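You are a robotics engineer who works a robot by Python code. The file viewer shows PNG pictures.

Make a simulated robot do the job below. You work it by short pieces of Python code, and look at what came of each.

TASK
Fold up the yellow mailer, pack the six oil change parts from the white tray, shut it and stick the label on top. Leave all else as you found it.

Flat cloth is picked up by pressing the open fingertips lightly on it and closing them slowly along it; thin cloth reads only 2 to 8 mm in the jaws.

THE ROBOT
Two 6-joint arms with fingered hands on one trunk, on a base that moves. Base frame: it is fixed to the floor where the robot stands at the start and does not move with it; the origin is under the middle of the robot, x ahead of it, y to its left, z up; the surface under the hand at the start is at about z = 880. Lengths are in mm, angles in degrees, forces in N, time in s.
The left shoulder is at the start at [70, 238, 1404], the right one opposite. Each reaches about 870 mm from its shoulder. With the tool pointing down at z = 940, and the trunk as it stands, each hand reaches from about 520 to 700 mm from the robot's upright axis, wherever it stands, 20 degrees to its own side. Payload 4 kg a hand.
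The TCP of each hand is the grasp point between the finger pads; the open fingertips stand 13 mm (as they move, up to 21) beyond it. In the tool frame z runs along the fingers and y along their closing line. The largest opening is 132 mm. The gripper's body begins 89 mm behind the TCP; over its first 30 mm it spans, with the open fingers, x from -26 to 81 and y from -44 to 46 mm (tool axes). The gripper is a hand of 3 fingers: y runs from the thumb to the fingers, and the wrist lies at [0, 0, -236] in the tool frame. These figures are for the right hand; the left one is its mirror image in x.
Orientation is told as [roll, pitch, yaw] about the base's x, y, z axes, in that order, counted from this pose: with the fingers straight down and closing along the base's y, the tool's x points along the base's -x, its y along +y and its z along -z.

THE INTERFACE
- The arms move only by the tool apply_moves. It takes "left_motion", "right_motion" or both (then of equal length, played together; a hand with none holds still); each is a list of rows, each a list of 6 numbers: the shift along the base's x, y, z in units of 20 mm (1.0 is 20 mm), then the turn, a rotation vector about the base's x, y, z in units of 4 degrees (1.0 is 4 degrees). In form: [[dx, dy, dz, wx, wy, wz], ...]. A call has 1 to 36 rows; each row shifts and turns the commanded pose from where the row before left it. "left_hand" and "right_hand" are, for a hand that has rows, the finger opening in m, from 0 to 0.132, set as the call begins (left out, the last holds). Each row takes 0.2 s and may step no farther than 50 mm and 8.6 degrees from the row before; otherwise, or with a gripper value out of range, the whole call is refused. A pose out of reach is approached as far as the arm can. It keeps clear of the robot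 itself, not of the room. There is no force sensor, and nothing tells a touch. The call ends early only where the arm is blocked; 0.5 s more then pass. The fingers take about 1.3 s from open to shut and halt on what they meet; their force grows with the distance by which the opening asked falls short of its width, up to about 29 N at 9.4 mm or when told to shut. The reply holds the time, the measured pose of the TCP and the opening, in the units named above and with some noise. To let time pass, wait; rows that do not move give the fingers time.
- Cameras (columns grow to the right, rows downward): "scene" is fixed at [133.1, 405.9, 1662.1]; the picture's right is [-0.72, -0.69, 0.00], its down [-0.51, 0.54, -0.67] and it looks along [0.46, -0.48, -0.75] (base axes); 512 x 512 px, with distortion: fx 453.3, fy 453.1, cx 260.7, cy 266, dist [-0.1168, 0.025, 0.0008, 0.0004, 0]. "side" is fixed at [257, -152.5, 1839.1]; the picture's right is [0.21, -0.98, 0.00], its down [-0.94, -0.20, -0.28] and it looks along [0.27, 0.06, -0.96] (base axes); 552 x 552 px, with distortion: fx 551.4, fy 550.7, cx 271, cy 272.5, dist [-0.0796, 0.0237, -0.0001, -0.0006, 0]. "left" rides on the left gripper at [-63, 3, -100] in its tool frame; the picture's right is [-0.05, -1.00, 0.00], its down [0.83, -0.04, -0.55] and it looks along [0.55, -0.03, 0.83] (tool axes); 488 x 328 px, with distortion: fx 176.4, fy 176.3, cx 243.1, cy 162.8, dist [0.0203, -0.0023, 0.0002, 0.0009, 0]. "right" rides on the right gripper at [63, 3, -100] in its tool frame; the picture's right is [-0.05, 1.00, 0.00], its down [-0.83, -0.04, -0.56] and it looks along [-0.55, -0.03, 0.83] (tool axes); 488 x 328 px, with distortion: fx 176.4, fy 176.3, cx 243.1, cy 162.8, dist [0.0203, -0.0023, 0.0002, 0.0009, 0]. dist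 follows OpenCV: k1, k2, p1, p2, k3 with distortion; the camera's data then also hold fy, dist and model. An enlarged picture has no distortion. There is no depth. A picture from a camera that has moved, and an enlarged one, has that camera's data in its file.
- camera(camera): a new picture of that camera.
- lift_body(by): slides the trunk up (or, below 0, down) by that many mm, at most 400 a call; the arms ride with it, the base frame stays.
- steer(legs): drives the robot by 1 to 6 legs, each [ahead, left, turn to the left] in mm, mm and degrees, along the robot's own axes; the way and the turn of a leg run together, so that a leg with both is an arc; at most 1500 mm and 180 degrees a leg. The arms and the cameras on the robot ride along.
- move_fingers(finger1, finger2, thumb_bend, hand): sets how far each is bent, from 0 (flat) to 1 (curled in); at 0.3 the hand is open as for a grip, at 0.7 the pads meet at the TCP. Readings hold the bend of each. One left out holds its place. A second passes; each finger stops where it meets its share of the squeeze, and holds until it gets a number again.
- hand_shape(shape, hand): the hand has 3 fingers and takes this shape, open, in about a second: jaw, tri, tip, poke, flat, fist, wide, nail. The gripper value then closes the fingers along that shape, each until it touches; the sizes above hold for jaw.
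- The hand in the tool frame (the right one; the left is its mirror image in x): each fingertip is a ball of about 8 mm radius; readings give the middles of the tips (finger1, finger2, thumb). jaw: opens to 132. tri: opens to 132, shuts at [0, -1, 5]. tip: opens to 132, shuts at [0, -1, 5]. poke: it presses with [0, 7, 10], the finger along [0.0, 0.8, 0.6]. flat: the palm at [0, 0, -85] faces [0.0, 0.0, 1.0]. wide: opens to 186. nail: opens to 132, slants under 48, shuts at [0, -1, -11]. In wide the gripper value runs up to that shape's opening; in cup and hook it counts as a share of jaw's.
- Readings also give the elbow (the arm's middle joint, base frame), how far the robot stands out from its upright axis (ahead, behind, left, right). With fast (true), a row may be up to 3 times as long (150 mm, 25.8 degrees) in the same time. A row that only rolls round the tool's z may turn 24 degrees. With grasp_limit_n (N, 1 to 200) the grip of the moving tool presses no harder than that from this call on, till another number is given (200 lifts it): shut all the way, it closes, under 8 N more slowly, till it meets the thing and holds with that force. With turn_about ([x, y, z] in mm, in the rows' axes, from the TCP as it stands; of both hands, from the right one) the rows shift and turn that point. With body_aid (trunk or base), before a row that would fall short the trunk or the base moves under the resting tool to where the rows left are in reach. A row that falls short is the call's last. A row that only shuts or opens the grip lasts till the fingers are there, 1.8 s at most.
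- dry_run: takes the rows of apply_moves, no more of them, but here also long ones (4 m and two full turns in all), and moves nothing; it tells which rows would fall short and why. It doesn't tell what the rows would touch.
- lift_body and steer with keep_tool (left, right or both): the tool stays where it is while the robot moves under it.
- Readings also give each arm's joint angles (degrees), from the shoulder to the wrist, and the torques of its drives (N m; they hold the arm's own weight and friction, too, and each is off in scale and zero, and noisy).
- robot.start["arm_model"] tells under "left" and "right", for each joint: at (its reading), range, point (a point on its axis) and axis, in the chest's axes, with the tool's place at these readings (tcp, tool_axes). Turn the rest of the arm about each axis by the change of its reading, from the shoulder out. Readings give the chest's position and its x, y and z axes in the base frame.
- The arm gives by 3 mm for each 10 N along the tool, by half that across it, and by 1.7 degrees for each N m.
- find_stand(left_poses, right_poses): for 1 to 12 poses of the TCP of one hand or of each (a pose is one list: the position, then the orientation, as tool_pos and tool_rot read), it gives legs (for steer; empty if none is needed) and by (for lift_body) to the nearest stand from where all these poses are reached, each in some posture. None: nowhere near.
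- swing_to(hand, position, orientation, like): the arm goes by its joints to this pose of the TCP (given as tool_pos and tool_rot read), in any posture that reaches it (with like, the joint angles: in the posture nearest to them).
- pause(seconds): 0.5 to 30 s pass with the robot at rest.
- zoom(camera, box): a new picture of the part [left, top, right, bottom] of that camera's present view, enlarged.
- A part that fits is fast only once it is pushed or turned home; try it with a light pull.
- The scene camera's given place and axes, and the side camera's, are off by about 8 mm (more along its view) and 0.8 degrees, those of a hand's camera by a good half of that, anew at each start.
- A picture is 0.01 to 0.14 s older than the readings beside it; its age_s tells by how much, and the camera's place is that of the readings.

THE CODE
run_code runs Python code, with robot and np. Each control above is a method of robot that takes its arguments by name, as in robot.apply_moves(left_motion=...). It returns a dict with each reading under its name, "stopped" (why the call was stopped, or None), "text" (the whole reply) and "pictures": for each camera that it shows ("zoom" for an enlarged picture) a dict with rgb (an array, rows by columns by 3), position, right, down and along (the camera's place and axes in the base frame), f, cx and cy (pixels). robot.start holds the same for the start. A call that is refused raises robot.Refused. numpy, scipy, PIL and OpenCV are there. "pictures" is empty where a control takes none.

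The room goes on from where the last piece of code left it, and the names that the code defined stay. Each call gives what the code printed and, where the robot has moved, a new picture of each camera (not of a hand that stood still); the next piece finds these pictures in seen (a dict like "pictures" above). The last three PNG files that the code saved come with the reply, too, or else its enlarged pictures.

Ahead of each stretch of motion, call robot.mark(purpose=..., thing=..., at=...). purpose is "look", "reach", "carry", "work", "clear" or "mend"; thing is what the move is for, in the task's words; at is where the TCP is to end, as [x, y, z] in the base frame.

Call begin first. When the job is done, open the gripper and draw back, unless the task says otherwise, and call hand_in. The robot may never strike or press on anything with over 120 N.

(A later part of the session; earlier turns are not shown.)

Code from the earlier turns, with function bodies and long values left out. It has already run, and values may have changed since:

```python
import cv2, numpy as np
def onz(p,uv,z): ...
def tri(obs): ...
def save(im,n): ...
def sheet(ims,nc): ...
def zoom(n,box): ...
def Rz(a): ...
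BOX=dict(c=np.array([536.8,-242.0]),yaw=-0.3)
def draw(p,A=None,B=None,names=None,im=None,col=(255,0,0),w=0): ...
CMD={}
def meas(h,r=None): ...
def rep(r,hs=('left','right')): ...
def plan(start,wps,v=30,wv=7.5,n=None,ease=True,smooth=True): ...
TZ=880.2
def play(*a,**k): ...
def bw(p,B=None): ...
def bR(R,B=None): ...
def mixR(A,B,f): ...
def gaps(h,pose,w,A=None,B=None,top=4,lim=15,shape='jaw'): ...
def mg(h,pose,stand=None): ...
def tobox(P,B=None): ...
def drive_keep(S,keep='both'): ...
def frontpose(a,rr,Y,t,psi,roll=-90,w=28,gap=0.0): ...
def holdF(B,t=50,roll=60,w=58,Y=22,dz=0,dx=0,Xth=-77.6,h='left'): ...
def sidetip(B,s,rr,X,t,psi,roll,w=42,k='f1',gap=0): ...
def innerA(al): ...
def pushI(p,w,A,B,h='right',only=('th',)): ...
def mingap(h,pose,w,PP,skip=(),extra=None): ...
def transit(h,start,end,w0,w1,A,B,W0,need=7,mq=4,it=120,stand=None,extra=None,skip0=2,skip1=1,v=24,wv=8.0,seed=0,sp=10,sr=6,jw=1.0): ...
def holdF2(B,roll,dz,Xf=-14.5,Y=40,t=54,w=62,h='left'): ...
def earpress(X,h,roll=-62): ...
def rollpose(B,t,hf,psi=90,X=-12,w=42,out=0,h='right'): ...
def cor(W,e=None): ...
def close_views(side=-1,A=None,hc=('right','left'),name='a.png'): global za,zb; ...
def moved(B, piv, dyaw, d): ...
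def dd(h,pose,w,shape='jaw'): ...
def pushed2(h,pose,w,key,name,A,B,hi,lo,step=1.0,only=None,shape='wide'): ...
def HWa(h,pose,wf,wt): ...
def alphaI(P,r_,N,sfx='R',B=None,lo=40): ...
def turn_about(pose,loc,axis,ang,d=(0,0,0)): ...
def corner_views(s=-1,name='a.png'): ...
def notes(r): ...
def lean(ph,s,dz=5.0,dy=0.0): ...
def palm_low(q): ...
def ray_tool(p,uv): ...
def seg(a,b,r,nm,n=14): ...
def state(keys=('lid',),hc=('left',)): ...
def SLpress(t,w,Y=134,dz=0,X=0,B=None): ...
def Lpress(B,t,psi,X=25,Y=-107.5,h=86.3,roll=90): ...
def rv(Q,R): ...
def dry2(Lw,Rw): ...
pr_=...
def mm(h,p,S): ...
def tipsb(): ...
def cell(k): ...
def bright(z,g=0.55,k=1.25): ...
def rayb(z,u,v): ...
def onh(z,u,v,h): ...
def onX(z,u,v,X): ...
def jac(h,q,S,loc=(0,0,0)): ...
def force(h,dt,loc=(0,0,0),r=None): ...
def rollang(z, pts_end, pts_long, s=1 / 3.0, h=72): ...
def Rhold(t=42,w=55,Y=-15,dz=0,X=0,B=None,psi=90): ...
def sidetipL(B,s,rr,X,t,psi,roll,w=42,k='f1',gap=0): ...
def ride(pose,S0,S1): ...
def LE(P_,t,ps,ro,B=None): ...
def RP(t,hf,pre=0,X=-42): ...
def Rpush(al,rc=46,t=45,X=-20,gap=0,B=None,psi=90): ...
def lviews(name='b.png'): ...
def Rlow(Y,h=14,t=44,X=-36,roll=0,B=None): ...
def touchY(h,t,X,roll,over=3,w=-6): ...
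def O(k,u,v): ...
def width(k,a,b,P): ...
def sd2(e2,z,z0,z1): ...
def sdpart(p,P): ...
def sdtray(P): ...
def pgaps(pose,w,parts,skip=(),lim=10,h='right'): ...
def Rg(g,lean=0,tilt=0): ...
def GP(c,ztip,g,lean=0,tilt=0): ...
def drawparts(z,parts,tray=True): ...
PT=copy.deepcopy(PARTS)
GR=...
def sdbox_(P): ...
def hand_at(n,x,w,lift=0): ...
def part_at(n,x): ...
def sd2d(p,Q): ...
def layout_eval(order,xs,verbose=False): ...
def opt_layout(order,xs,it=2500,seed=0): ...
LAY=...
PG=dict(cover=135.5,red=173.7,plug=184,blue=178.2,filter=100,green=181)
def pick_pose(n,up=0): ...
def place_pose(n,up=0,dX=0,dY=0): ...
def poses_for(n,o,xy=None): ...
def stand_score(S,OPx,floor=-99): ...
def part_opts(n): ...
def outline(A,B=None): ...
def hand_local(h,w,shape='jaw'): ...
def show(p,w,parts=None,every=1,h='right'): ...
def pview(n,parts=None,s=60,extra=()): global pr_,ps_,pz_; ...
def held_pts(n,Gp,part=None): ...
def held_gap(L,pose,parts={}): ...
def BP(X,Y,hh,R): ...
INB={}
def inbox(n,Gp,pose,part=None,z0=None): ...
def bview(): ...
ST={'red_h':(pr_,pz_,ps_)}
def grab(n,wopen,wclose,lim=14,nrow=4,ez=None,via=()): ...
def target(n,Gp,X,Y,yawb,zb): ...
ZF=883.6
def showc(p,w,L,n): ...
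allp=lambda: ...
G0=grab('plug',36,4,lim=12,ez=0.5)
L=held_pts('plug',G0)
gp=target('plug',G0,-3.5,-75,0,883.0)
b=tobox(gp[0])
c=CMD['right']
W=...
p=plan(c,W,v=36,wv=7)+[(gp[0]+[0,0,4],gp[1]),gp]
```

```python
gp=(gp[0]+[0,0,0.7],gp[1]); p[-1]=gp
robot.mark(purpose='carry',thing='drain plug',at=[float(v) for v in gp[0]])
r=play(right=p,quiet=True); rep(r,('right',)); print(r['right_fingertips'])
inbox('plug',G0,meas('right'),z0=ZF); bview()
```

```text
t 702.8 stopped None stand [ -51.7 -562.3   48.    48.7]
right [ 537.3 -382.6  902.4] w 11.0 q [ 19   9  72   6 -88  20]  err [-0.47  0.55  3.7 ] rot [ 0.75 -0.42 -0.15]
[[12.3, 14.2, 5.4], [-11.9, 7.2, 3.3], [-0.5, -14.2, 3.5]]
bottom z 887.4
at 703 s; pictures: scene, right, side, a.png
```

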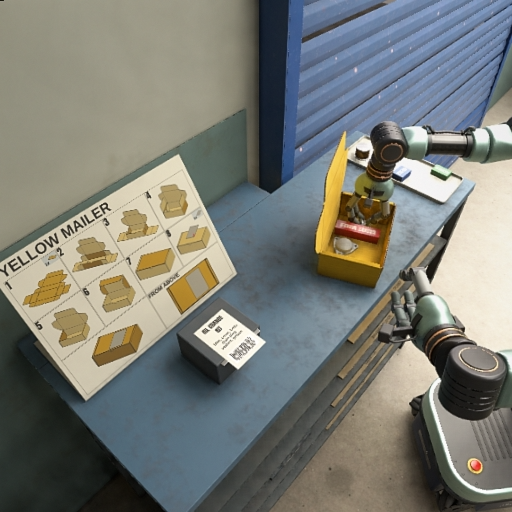

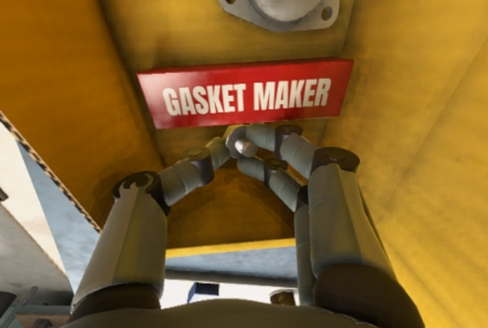

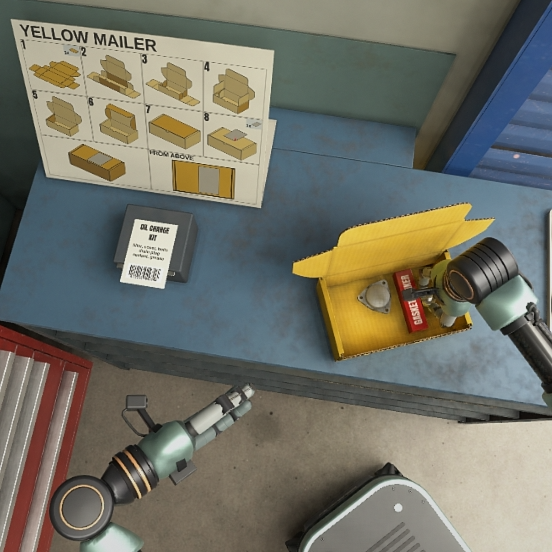

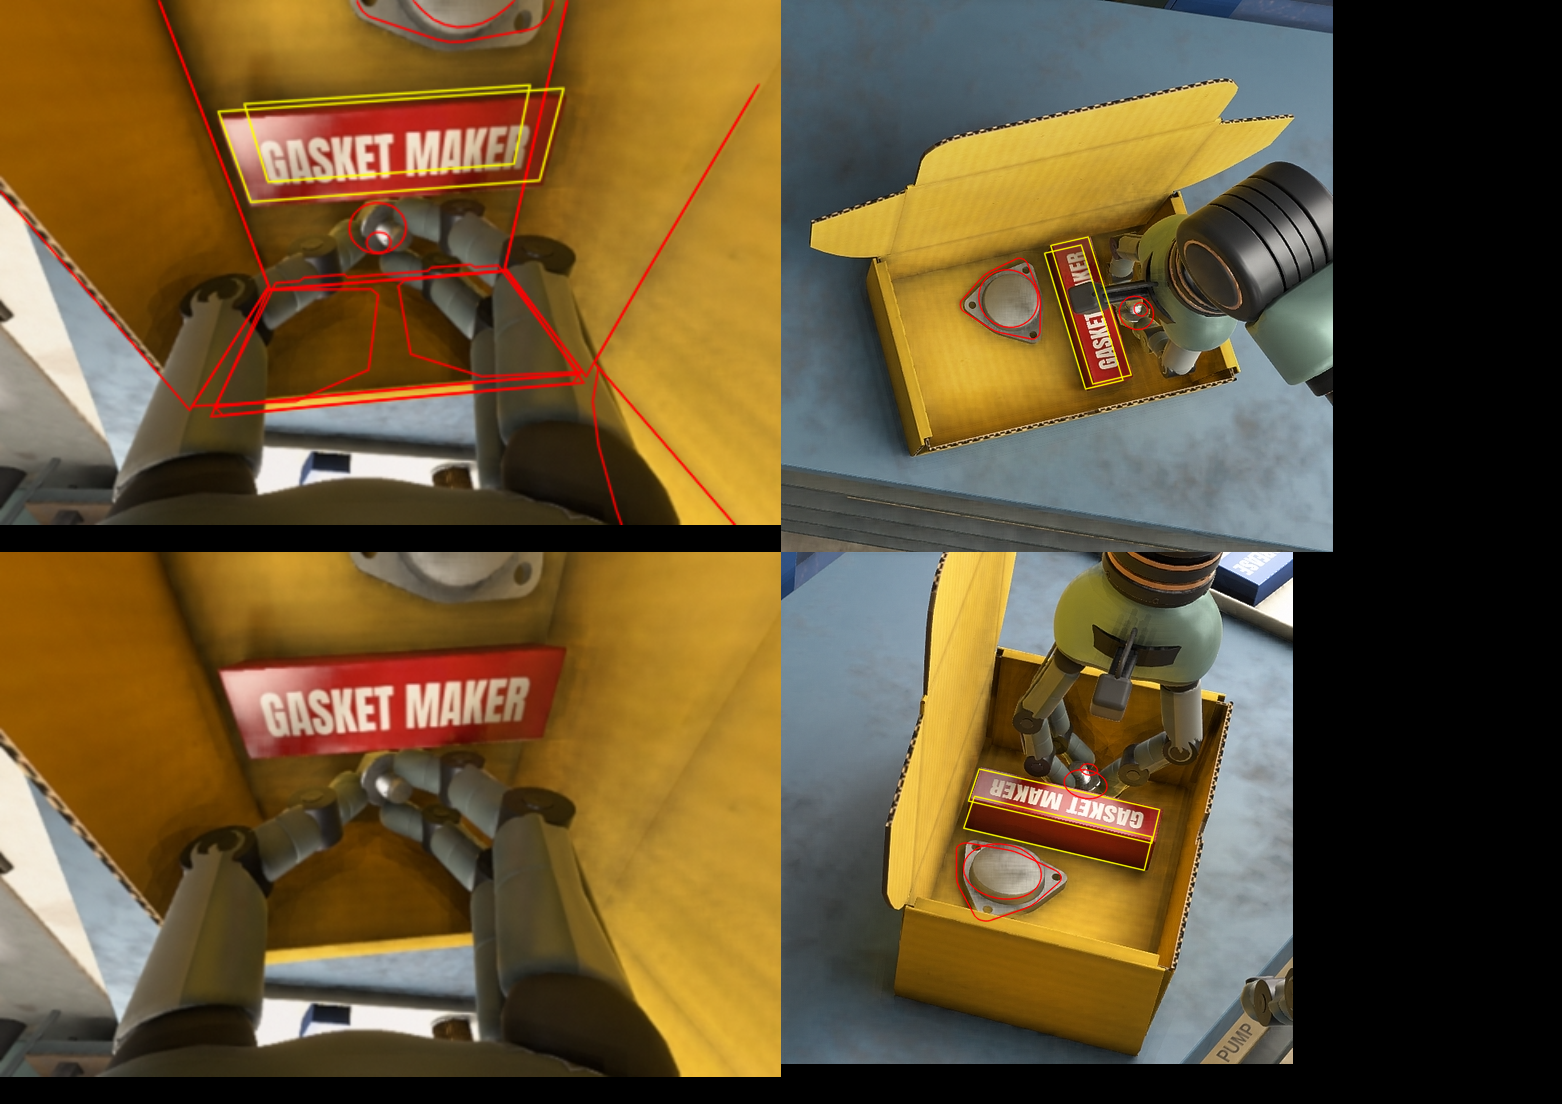

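```python
PTp=PT.pop('plug'); PT['blue']['c']=[580.8,-633.4]
LAY['blue']=[-2,-38,0,0,0,0]; PG['blue']=-1.8; GR['blue']['ht']=11.5
g=pick_pose('blue'); hv=pick_pose('blue',40); c=CMD['right']; b=tobox(c[0]); c0=(c[0]+[0,0,2],c[1])
W=[BP(b[0]-1,b[1]+2,64,c[1]),BP(-14,-92,104,mixR(c[1],hv[1],0.1)),BP(-32,-170,106,mixR(c[1],hv[1],0.45)),BP(-58,-270,88,mixR(c[1],hv[1],0.8)),hv]
p=[c0]+plan(c0,W,v=36,wv=7.6)
show(p,32,allp()); print(pgaps(g,50,PT,lim=12))
robot.mark(purpose='reach',thing='grease (blue box)',at=[float(v) for v in g[0]])
r=play(right=p,rw=32,quiet=True); rep(r,('right',))
pview('blue',s=60); ST['blue_h']=(pr_,pz_,ps_)
b=zoom('side',[350,240,480,370]); save(sheet([b['rgb'],drawparts(dict(b,rgb=draw(b)),INB,False)],2),'b.png')
```

```text
0 [ 538 -383  901] (27, [19, 9, 71, 6, -88, 20]) [(3.1, 'base', 'thtip', -28, -76)] [(3.3, 'red_in', 'f1tip'), (3.6, 'plug_in', 'thtip')]
1 [ 537 -382  916] (24, [19, 9, 74, 6, -91, 20]) [(8.4, 'IR', 'f2', 19, 35)] [(4.0, 'red_in', 'f1tip'), (11.2, 'plug_in', 'thtip')]
2 [ 536 -382  946] (19, [19, 10, 79, 7, -96, 21]) [(10.3, 'IR', 'f2tip', 8, 19)] []
3 [ 536 -394  978] (13, [18, 12, 86, 9, -102, 24]) [(15.3, 'IR', 'f2tip', -23, 13)] []
4 [ 537 -415  985] (11, [16, 15, 89, 13, -103, 27]) [(18.0, 'IR', 'thtip', -27, -42)] []
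5 [ 544 -445  986] (11, [13, 21, 92, 19, -103, 31]) [(23.9, 'RR', 'f1tip', -11, 1)] []
6 [ 552 -478  986] (13, [10, 27, 94, 26, -102, 36]) [] []
7 [ 558 -508  984] (15, [6, 33, 95, 32, -99, 40]) [] []
8 [ 563 -537  979] (19, [2, 38, 95, 37, -96, 43]) [] []
9 [ 569 -566  972] (23, [-2, 44, 95, 43, -91, 46]) [] []
10 [ 574 -594  964] (28, [-6, 48, 93, 48, -86, 48]) [] []
11 [ 578 -621  950] (33, [-9, 51, 91, 51, -81, 49]) [] []
12 [ 581 -633  941] (35, [-10, 52, 89, 52, -79, 49]) [] []
[(1.6, 'tray', 'f1tip'), (7.7, 'blue', 'thtip')]
t 705.9 stopped None stand [ -51.7 -562.3   48.    48.7]
right [ 582.7 -634.7  942.9] w 32.4 q [-11  53  90  53 -78  50]  err [ 1.9 -1.3  1.6] rot [ 0.19 -0.21 -0.2 ]
at 706 s; pictures: scene, right, side, a.png, b.png
```

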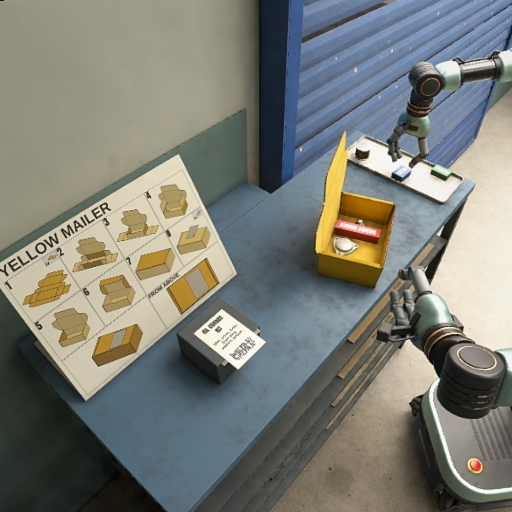

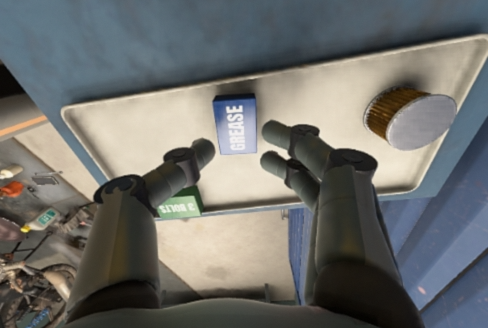

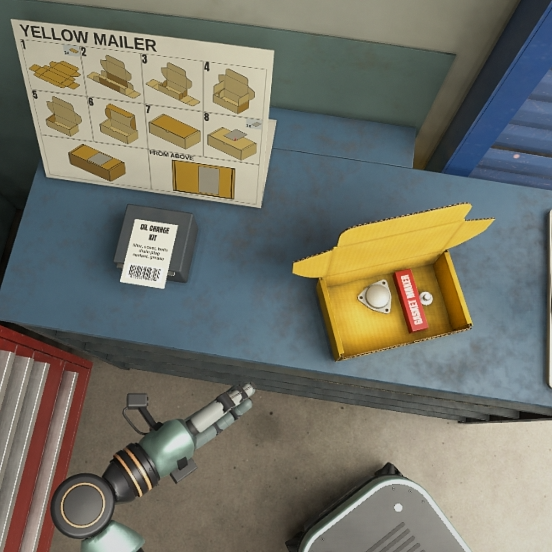

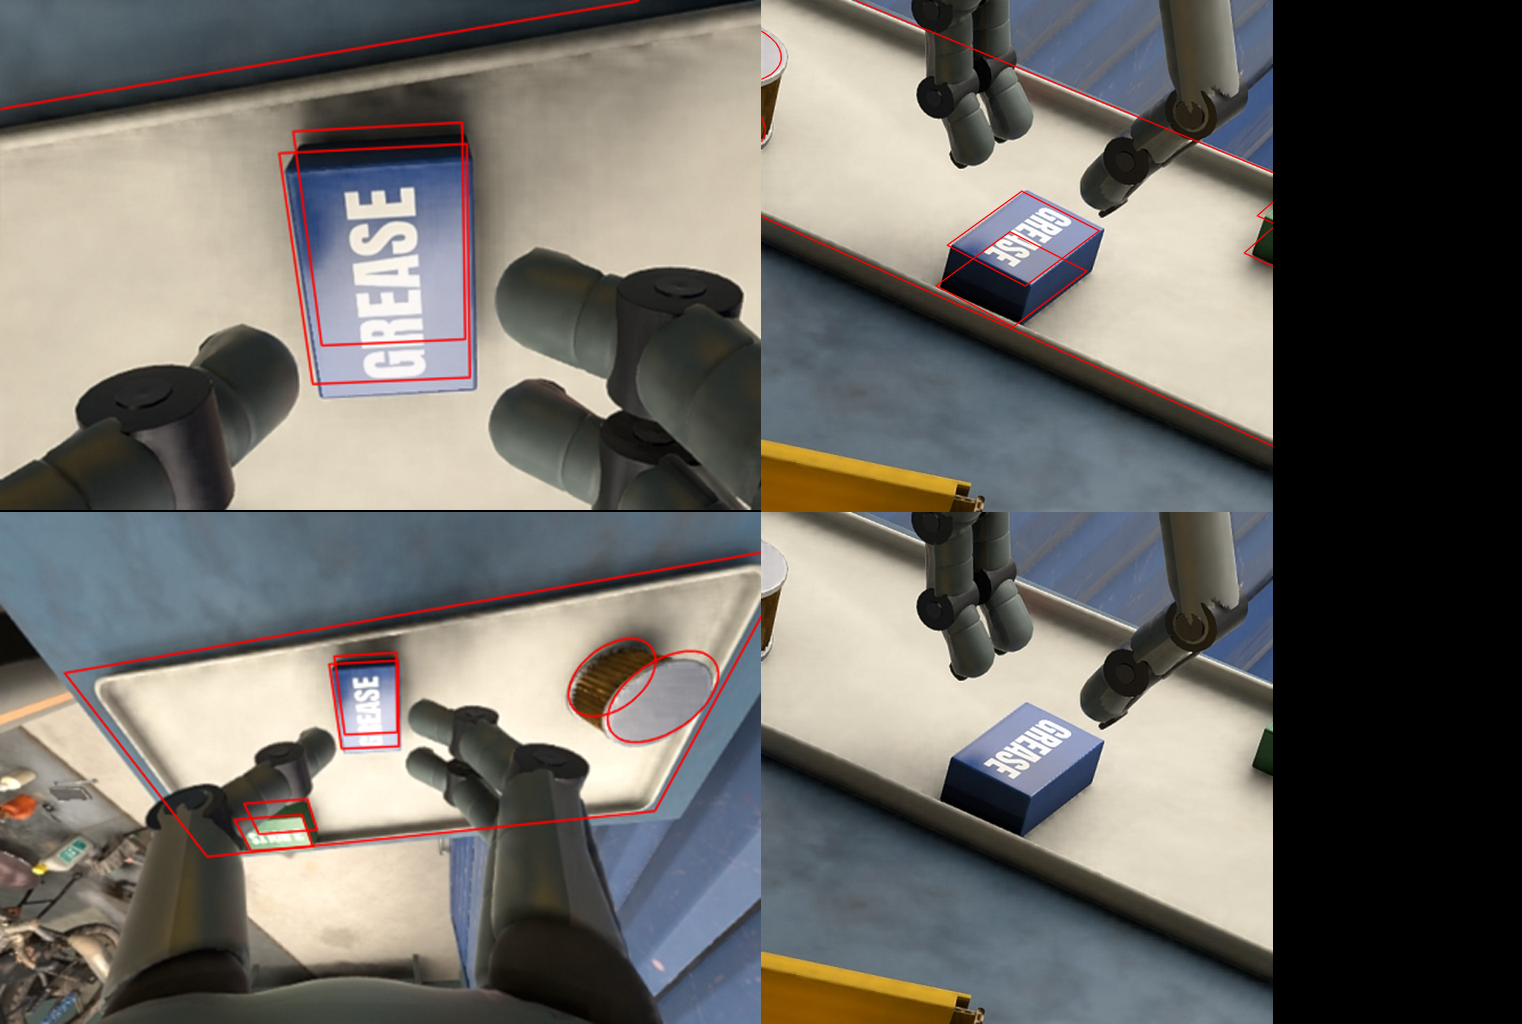

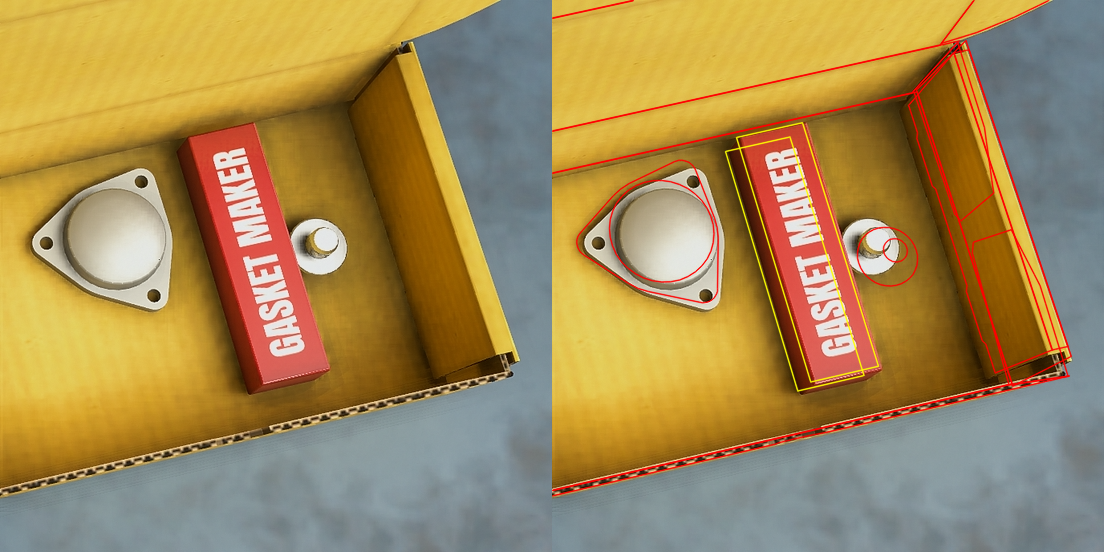

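```python
INB['plug']['c']=list(onz(b,[(319,246)],893.3)[0,:2]); print(np.round(tobox(np.r_[INB['plug']['c'],0]),1))
Q=onz(b,[(190,137),(256,123),(329,370),(263,384)],ZF+22.3); INB['red']['c']=list(Q.mean(0)[:2]); print('red',np.round(tobox(Q.mean(0)),1),np.round([tobox(q) for q in Q],1).tolist())
PT['blue']['c']=[581.3,-634.5]
G0=grab('blue',52,12,lim=14,ez=1.0)
pview('blue',s=66)
```

```text
[   2.2  -68.8 -880.2]
red [  3.4 -39.3  25.7] [[58.1, -25.2, 25.7], [57.8, -54.4, 25.7], [-51.3, -52.9, 25.7], [-50.8, -24.5, 25.7]]
gaps [(1.6, 'tray', 'f1tip'), (8.8, 'blue', 'f1tip')]
t 707.1 stopped None stand [ -51.7 -562.3   48.    48.7]
right [ 581.4 -635.1  900.5] w 52.4 q [ -8  46  83  47 -77  44]  err [ 1.43 -1.51  0.2 ] rot [ 0.1  0.1 -0.1]
t 708.4 stopped None stand [ -51.7 -562.3   48.    48.7]
right [ 581.3 -635.   900.3] w 30.8 q [ -8  46  83  47 -77  45]  err [ 1.33 -1.41  0.  ] rot [ 0.   0.  -0.1]
[[12.0, 23.2, 4.4], [-12.1, 24.3, 4.9], [0.1, -22.8, 4.1]]
at 708 s; pictures: scene, right, side, a.png
```

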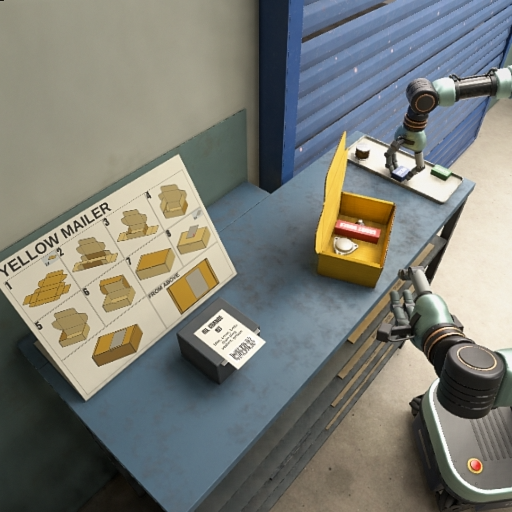

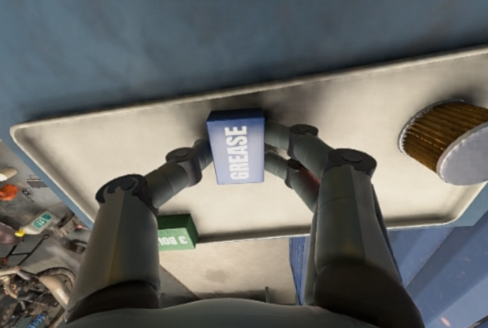

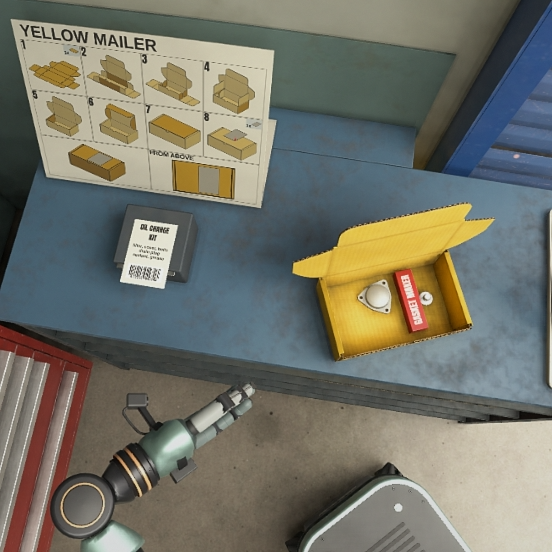

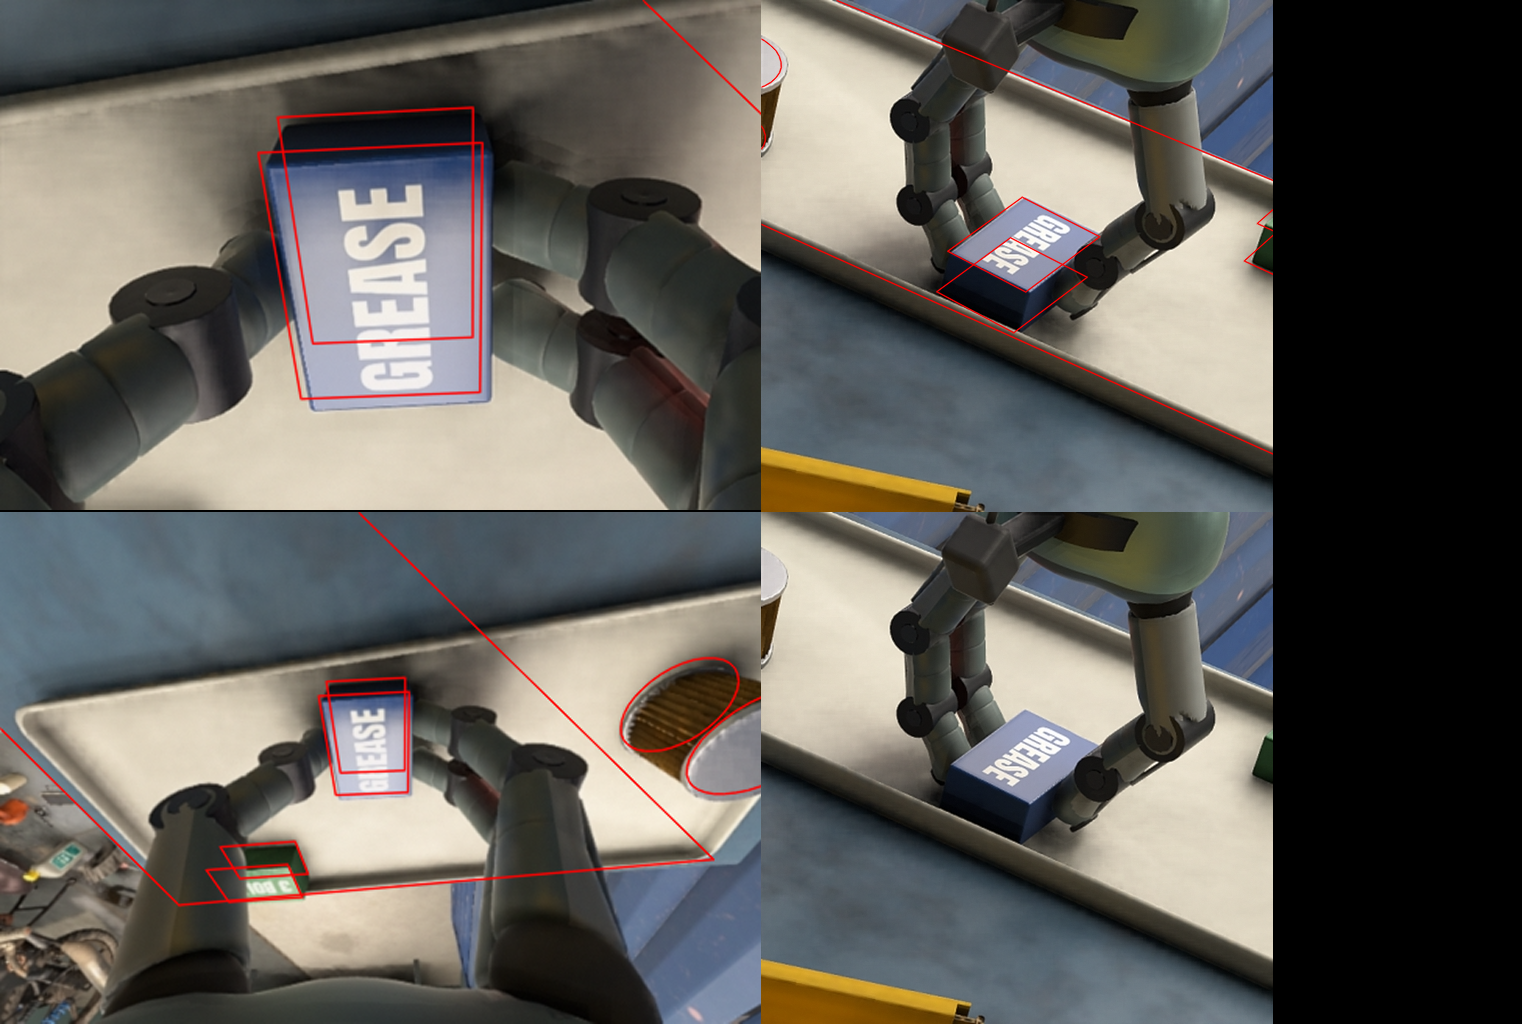

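```python
L=held_pts('blue',G0); gp=target('blue',G0,-1,-37.3,0,ZF+22.0); b=tobox(gp[0]); print(np.round(b,1),mg('right',gp)); c=CMD['right']
W=[(c[0]+[0,2,28],c[1]),BP(-58,-260,88,mixR(c[1],gp[1],0.3)),BP(-28,-150,113,mixR(c[1],gp[1],0.8)),BP(-9,-62,104,gp[1]),BP(b[0]-1,b[1]-1,70,gp[1]),(gp[0]+[0,0,12],gp[1])]
p=plan(c,W,v=36,wv=7)+[(gp[0]+[0,0,4],gp[1]),gp]
showc(p,31,L,'blue')
robot.mark(purpose='carry',thing='grease (blue box)',at=[float(v) for v in gp[0]])
r=play(right=p,quiet=True); rep(r,('right',)); print(r['right_fingertips'])
inbox('blue',G0,meas('right'),z0=ZF+22.3); bview()
```

```text
[ -1.  -37.8  40.7] (23, [25, 6, 67, 5, -92, 21])
0 [ -72 -320   37] (36, [-9, 48, 85, 49, -78, 46]) [(23.2, 'bench', 'f1tip')] [] (63.8, 'green')
1 [ -70 -312   61] (34, [-9, 50, 89, 51, -81, 47]) [] [] (74.0, 'green')
2 [ -63 -284   78] (29, [-6, 48, 93, 48, -86, 46]) [] [] (101.3, 'green')
3 [ -57 -254   90] (23, [-2, 43, 94, 43, -91, 44]) [] [] (111.2, 'RR')
4 [ -49 -227   99] (18, [3, 39, 95, 39, -96, 40]) [] [] (84.9, 'RR')
5 [ -41 -197  107] (14, [7, 33, 94, 34, -100, 36]) [] [] (59.3, 'RR')
6 [ -33 -168  112] (11, [11, 28, 93, 28, -103, 32]) [] [] (36.9, 'RR')
7 [ -25 -138  113] (9, [14, 22, 91, 22, -105, 28]) [] [] (25.4, 'RR')
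8 [ -19 -106  111] (9, [18, 17, 88, 16, -106, 25]) [] [] (23.2, 'IR')
9 [-12 -76 107] (10, [21, 12, 84, 11, -105, 23]) [] [] (20.4, 'IR')
10 [ -6 -53  97] (12, [23, 8, 80, 8, -103, 22]) [(20.5, 'lid', 'f1', 69, -40)] [] (30.9, 'IR')
11 [ -2 -39  68] (17, [24, 6, 73, 6, -97, 21]) [(14.2, 'lid', 'f1', 40, -26)] [] (27.1, 'red_in')
12 [ -1 -38  53] (20, [24, 6, 70, 5, -94, 21]) [(12.3, 'lid', 'f1', 25, -25)] [] (11.7, 'red_in')
13 [ -1 -38  45] (22, [24, 6, 68, 5, -93, 21]) [(11.7, 'lid', 'f1', 17, -25)] [(5.5, 'red_in', 'f1tip')] (3.7, 'red_in')
14 [ -1 -38  41] (23, [25, 6, 67, 5, -92, 21]) [(11.5, 'lid', 'f1', 13, -25)] [(1.5, 'red_in', 'f1tip')] (-0.3, 'red_in')
t 711.7 stopped None stand [ -51.7 -562.3   48.    48.9]
right [ 525.8 -345.8  922.8] w 30.7 q [ 24   6  68   5 -92  21]  err [1.23 1.25 1.9 ] rot [ 0.05  0.13 -0.47]
[[12.0, 23.2, 4.4], [-12.1, 24.3, 4.9], [0.1, -22.8, 4.1]]
bottom z 907.5
at 712 s; pictures: scene, right, side, a.png
```

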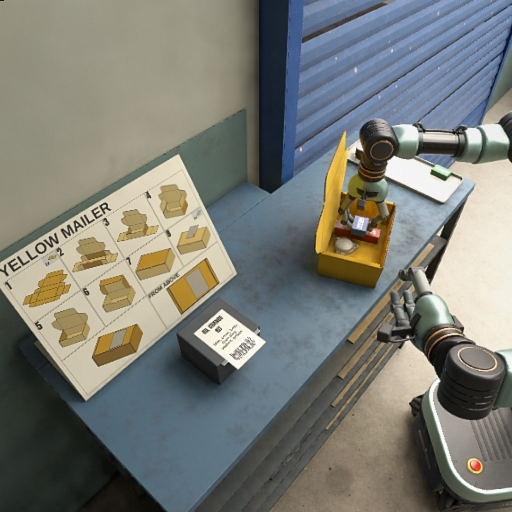

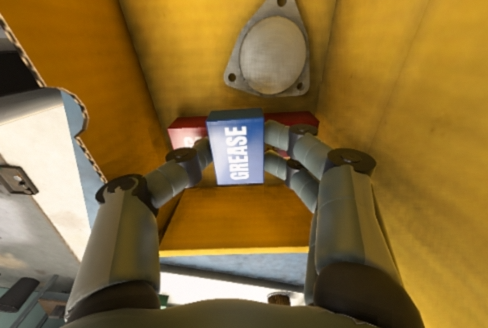

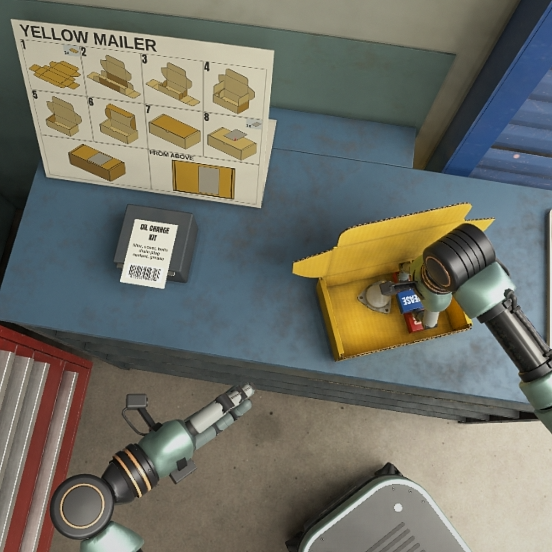

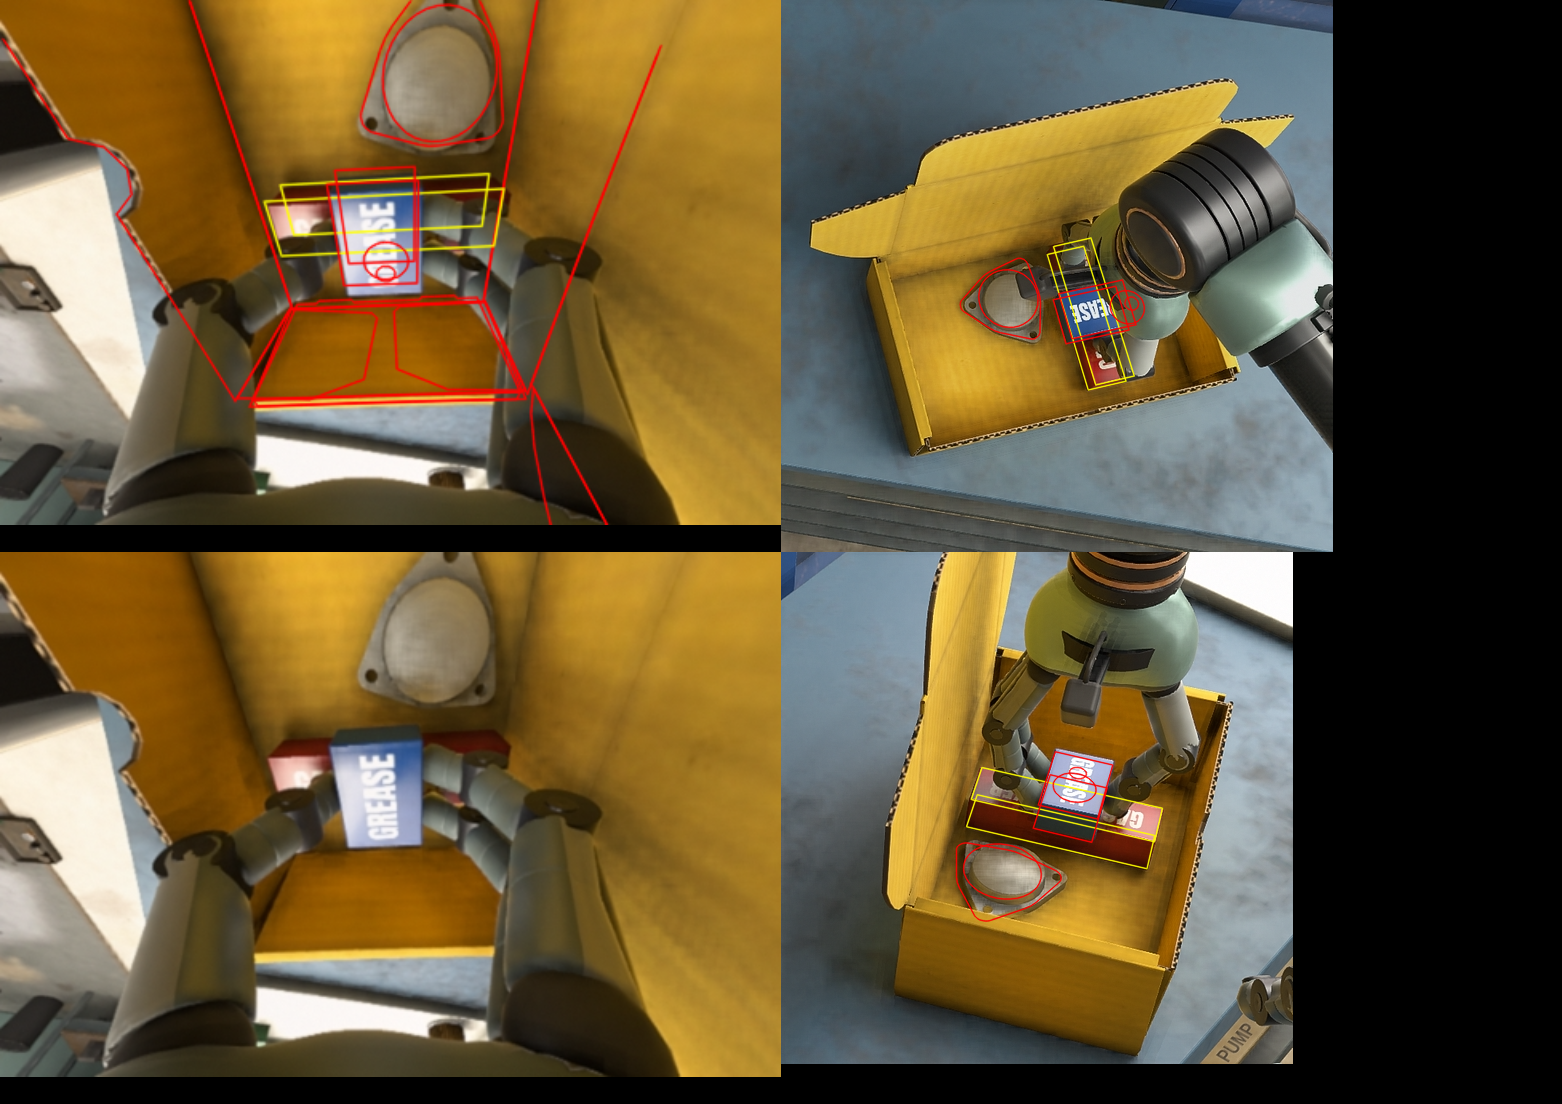

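```python
PTb=PT.pop('blue'); PT['filter']['c']=[720.3,-636.3]
INB['cover']['c']=list(np.array(INB['cover']['c'])+Rz(BOX['yaw'])[:2,:2]@[-2.5,-1]); print({k:np.round(tobox(np.r_[v['c'],TZ])[:2],1).tolist() for k,v in INB.items()})
for X,Y in ((-25,25),(-26,28),(-24,32)):
  for g1 in (50,60,75,90):
    for l,t in ((-4,0),(-2,-3)):
        LAY['filter']=[X,Y,g1,l,t,0]; PG['filter']=g1+20
        a=pick_pose('filter'); b=place_pose('filter'); f=dict(PT['filter'],c=list(bw([X,Y,0])[:2]),z0=ZF)
        print(X,Y,g1,l,t,mg('right',a)[0],mg('right',b)[0],mg('right',place_pose('filter',95))[0],gaps('right',b,50,top=2,lim=11),pgaps(b,50,INB,lim=10),'pp',round(sd2d(f,outline(INB['cover'])).min(),1))
for l in (0,3,5):
  for g0,g1 in ((1,0),):
    LAY['green']=[-2,72,g1,-l,0,0]; PG['green']=g0; PT['green']['c']=[501.5,-727]
    a=pick_pose('green'); b=place_pose('green'); f=dict(PT['filter'],c=list(bw([-26,28,0])[:2]),z0=ZF)
    print('green',l,mg('right',a),mg('right',pick_pose('green',25)),mg('right',b),mg('right',place_pose('green',95))[0],gaps('right',b,54,top=3,lim=11),pgaps(b,54,{**INB,'f':f},lim=10))
```

```text
{'cover': [25.9, 16.0], 'red': [3.4, -39.3], 'plug': [2.2, -68.8], 'blue': [0.6, -36.7]}
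-25 25 50 -4 0 10 15 9 [(1.8, 'F', 'th', 71, 11)] [(5.4, 'cover', 'f2tip')] pp 2.7
-25 25 50 -2 -3 9 18 10 [(1.0, 'F', 'th', 68, 14), (10.5, 'base', 'thtip', -46, 0)] [(6.3, 'cover', 'f2tip'), (9.5, 'red', 'th')] pp 2.7
-25 25 60 -4 0 11 15 10 [(8.4, 'F', 'th', 70, 17)] [(7.4, 'red', 'thtip')] pp 2.7
-25 25 60 -2 -3 9 19 10 [(8.3, 'F', 'th', 67, 20), (10.5, 'base', 'thtip', -41, -4)] [(5.4, 'red', 'thtip')] pp 2.7
-25 25 75 -4 0 11 16 10 [] [(4.2, 'red', 'thtip'), (9.5, 'blue', 'thtip')] pp 2.7
-25 25 75 -2 -3 7 20 10 [(10.5, 'base', 'thtip', -33, -7)] [(2.0, 'red', 'thtip'), (9.7, 'blue', 'thtip')] pp 2.7
-25 25 90 -4 0 11 17 10 [] [(-0.4, 'blue', 'th'), (3.1, 'red', 'thtip')] pp 2.7
-25 25 90 -2 -3 6 21 10 [(10.5, 'base', 'thtip', -24, -8)] [(-1.1, 'blue', 'th'), (1.0, 'red', 'thtip')] pp 2.7
-26 28 50 -4 0 10 14 9 [(1.0, 'F', 'th', 71, 8)] [(7.8, 'cover', 'f2tip')] pp 4.6
-26 28 50 -2 -3 9 17 10 [(-0.0, 'F', 'th', 68, 11), (10.5, 'base', 'thtip', -47, 2)] [(8.6, 'cover', 'f2tip')] pp 4.6
-26 28 60 -4 0 11 15 10 [(7.4, 'F', 'th', 70, 14)] [(9.8, 'red', 'th')] pp 4.6
-26 28 60 -2 -3 9 18 10 [(7.3, 'F', 'th', 67, 17), (10.5, 'base', 'thtip', -42, -1)] [(7.0, 'red', 'th')] pp 4.6
-26 28 75 -4 0 11 15 10 [] [(6.2, 'red', 'thtip')] pp 4.6
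-26 28 75 -2 -3 7 19 10 [(10.5, 'base', 'thtip', -34, -4)] [(4.2, 'red', 'thtip')] pp 4.6
-26 28 90 -4 0 11 16 11 [] [(0.7, 'blue', 'th'), (5.0, 'red', 'thtip')] pp 4.6
-26 28 90 -2 -3 6 21 10 [(10.5, 'base', 'thtip', -25, -5)] [(-0.1, 'blue', 'th'), (3.0, 'red', 'thtip')] pp 4.6
-24 32 50 -4 0 10 14 10 [(3.4, 'F', 'th', 39, 4)] [(9.8, 'cover', 'f2tip')] pp 5.0
-24 32 50 -2 -3 9 17 11 [(2.2, 'F', 'th', 68, 7), (10.5, 'base', 'thtip', -45, 6)] [] pp 5.0
-24 32 60 -4 0 11 14 10 [(9.4, 'F', 'th', 70, 10), (9.8, 'IL', 'f1', -1, 12)] [] pp 5.0
-24 32 60 -2 -3 9 18 11 [(9.3, 'F', 'th', 67, 13), (10.5, 'base', 'thtip', -40, 2)] [(9.6, 'red', 'th')] pp 5.0
-24 32 75 -4 0 11 15 11 [(8.5, 'IL', 'f1', -1, 25), (8.5, 'RL', 'f1', 28, 25)] [(9.1, 'red', 'th')] pp 5.0
-24 32 75 -2 -3 7 19 11 [(10.5, 'base', 'thtip', -32, 0)] [(6.4, 'red', 'th')] pp 5.0
-24 32 90 -4 0 11 15 11 [(10.7, 'IL', 'f1', -1, 39), (10.7, 'RL', 'f1', 30, 39)] [(-1.3, 'blue', 'th'), (7.9, 'red', 'thtip')] pp 5.0
-24 32 90 -2 -3 6 20 10 [(10.5, 'base', 'thtip', -23, -1)] [(-2.1, 'blue', 'th'), (5.5, 'red', 'th')] pp 5.0
green 0 (22, [-43, 69, 98, 62, -50, 57]) (-1, [-59, 90, 102, 70, -33, 70]) (14, [36, -5, 45, -5, -81, 27]) 15 [(2.3, 'base', 'f1tip', 33, 84), (4.8, 'bench', 'f1tip'), (5.0, 'B', 'f1', 62, 83)] [(2.2, 'cover', 'f2tip')]
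green 3 (26, [-40, 66, 99, 58, -57, 58]) (16, [-50, 81, 103, 65, -46, 67]) (11, [38, -7, 42, -8, -81, 28]) 14 [(1.7, 'base', 'f1tip', 33, 83), (4.2, 'bench', 'f1tip'), (5.0, 'B', 'f1', 61, 86)] [(2.5, 'cover', 'f2tip')]
green 5 (28, [-37, 63, 99, 55, -61, 58]) (20, [-45, 76, 103, 61, -54, 65]) (9, [39, -7, 39, -10, -81, 29]) 13 [(1.3, 'base', 'f1tip', 33, 83), (3.8, 'bench', 'f1tip'), (4.2, 'IL', 'f1', 0, -46)] [(2.8, 'cover', 'f2tip')]
at 712 s; pictures: none, as the robot has not moved
```

```python
LAY['filter']=[-25.5,27,68,-4,0,0]; PG['filter']=75; GR['filter']['ht']=21
g=pick_pose('filter'); hv=pick_pose('filter',38); c=CMD['right']; b=tobox(c[0]); c0=(c[0]+[0,0,1.5],c[1])
W=[BP(b[0]-2,b[1]-1,74,c[1]),BP(-13,-66,106,mixR(c[1],hv[1],0.1)),BP(-24,-165,110,mixR(c[1],hv[1],0.45)),BP(5,-290,98,mixR(c[1],hv[1],0.8)),hv]
p=[c0]+plan(c0,W,v=37,wv=7.6)
show(p,46,allp()); print(pgaps(g,60,PT,lim=12),mg('right',g))
robot.mark(purpose='reach',thing='oil filter',at=[float(v) for v in g[0]])
r=play(right=p,rw=46,quiet=True); rep(r,('right',))
pview('filter',s=60); ST['filter_h']=(pr_,pz_,ps_)
b=zoom('side',[330,230,480,380]); save(sheet([b['rgb'],drawparts(dict(b,rgb=draw(b)),INB,False)],2),'b.png')
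```

```text
0 [ 525 -347  922] (22, [24, 6, 68, 5, -92, 21]) [(7.3, 'lid', 'f1', 16, -25)] [(3.0, 'red_in', 'f1tip'), (4.0, 'blue_in', 'f1tip')]
1 [ 524 -348  939] (19, [24, 6, 71, 5, -95, 21]) [(9.6, 'lid', 'f1', 32, -25)] [(6.6, 'blue_in', 'f1tip'), (19.8, 'red_in', 'f1tip')]
2 [ 524 -355  969] (13, [23, 7, 78, 6, -101, 20]) [(14.5, 'lid', 'f2', 62, -55)] []
3 [ 526 -381  987] (10, [21, 10, 84, 10, -105, 16]) [(23.8, 'lid', 'f2', 79, -75)] []
4 [ 533 -410  989] (9, [18, 15, 88, 14, -105, 11]) [(22.4, 'IR', 'thtip', -32, -50)] []
5 [ 544 -442  990] (10, [15, 20, 90, 19, -105, 6]) [(23.9, 'RR', 'f1tip', 4, 3)] []
6 [ 557 -472  990] (11, [12, 26, 92, 24, -103, 1]) [(34.7, 'RR', 'f1tip', -26, 0)] []
7 [ 573 -499  989] (14, [10, 31, 91, 29, -101, -3]) [(37.5, 'DR', 'f2', 80, 82)] []
8 [ 592 -525  987] (17, [9, 36, 89, 33, -98, -9]) [] []
9 [ 613 -549  983] (20, [8, 39, 86, 36, -94, -15]) [] []
10 [ 635 -571  979] (24, [9, 42, 81, 39, -91, -23]) [] []
11 [ 658 -592  973] (27, [10, 44, 76, 40, -88, -30]) [] []
12 [ 682 -611  964] (30, [13, 45, 68, 40, -85, -38]) [] []
13 [ 707 -628  954] (26, [18, 44, 58, 39, -81, -47]) [] [(23.7, 'filter', 'thtip')]
14 [ 720 -636  949] (20, [21, 44, 52, 38, -79, -52]) [] [(18.6, 'filter', 'thtip')]
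[(6.0, 'tray', 'f1tip'), (7.8, 'filter', 'thtip')] (11, [25, 40, 41, 34, -73, -56])
t 715.0 stopped None stand [ -51.7 -562.3   48.    48.7]
right [ 722.6 -635.1  949.6] w 45.2 q [ 22  44  52  38 -80 -52]  err [2.62 1.11 0.81] rot [-0.13  0.66 -0.12]
at 715 s; pictures: scene, right, side, a.png, b.png
```

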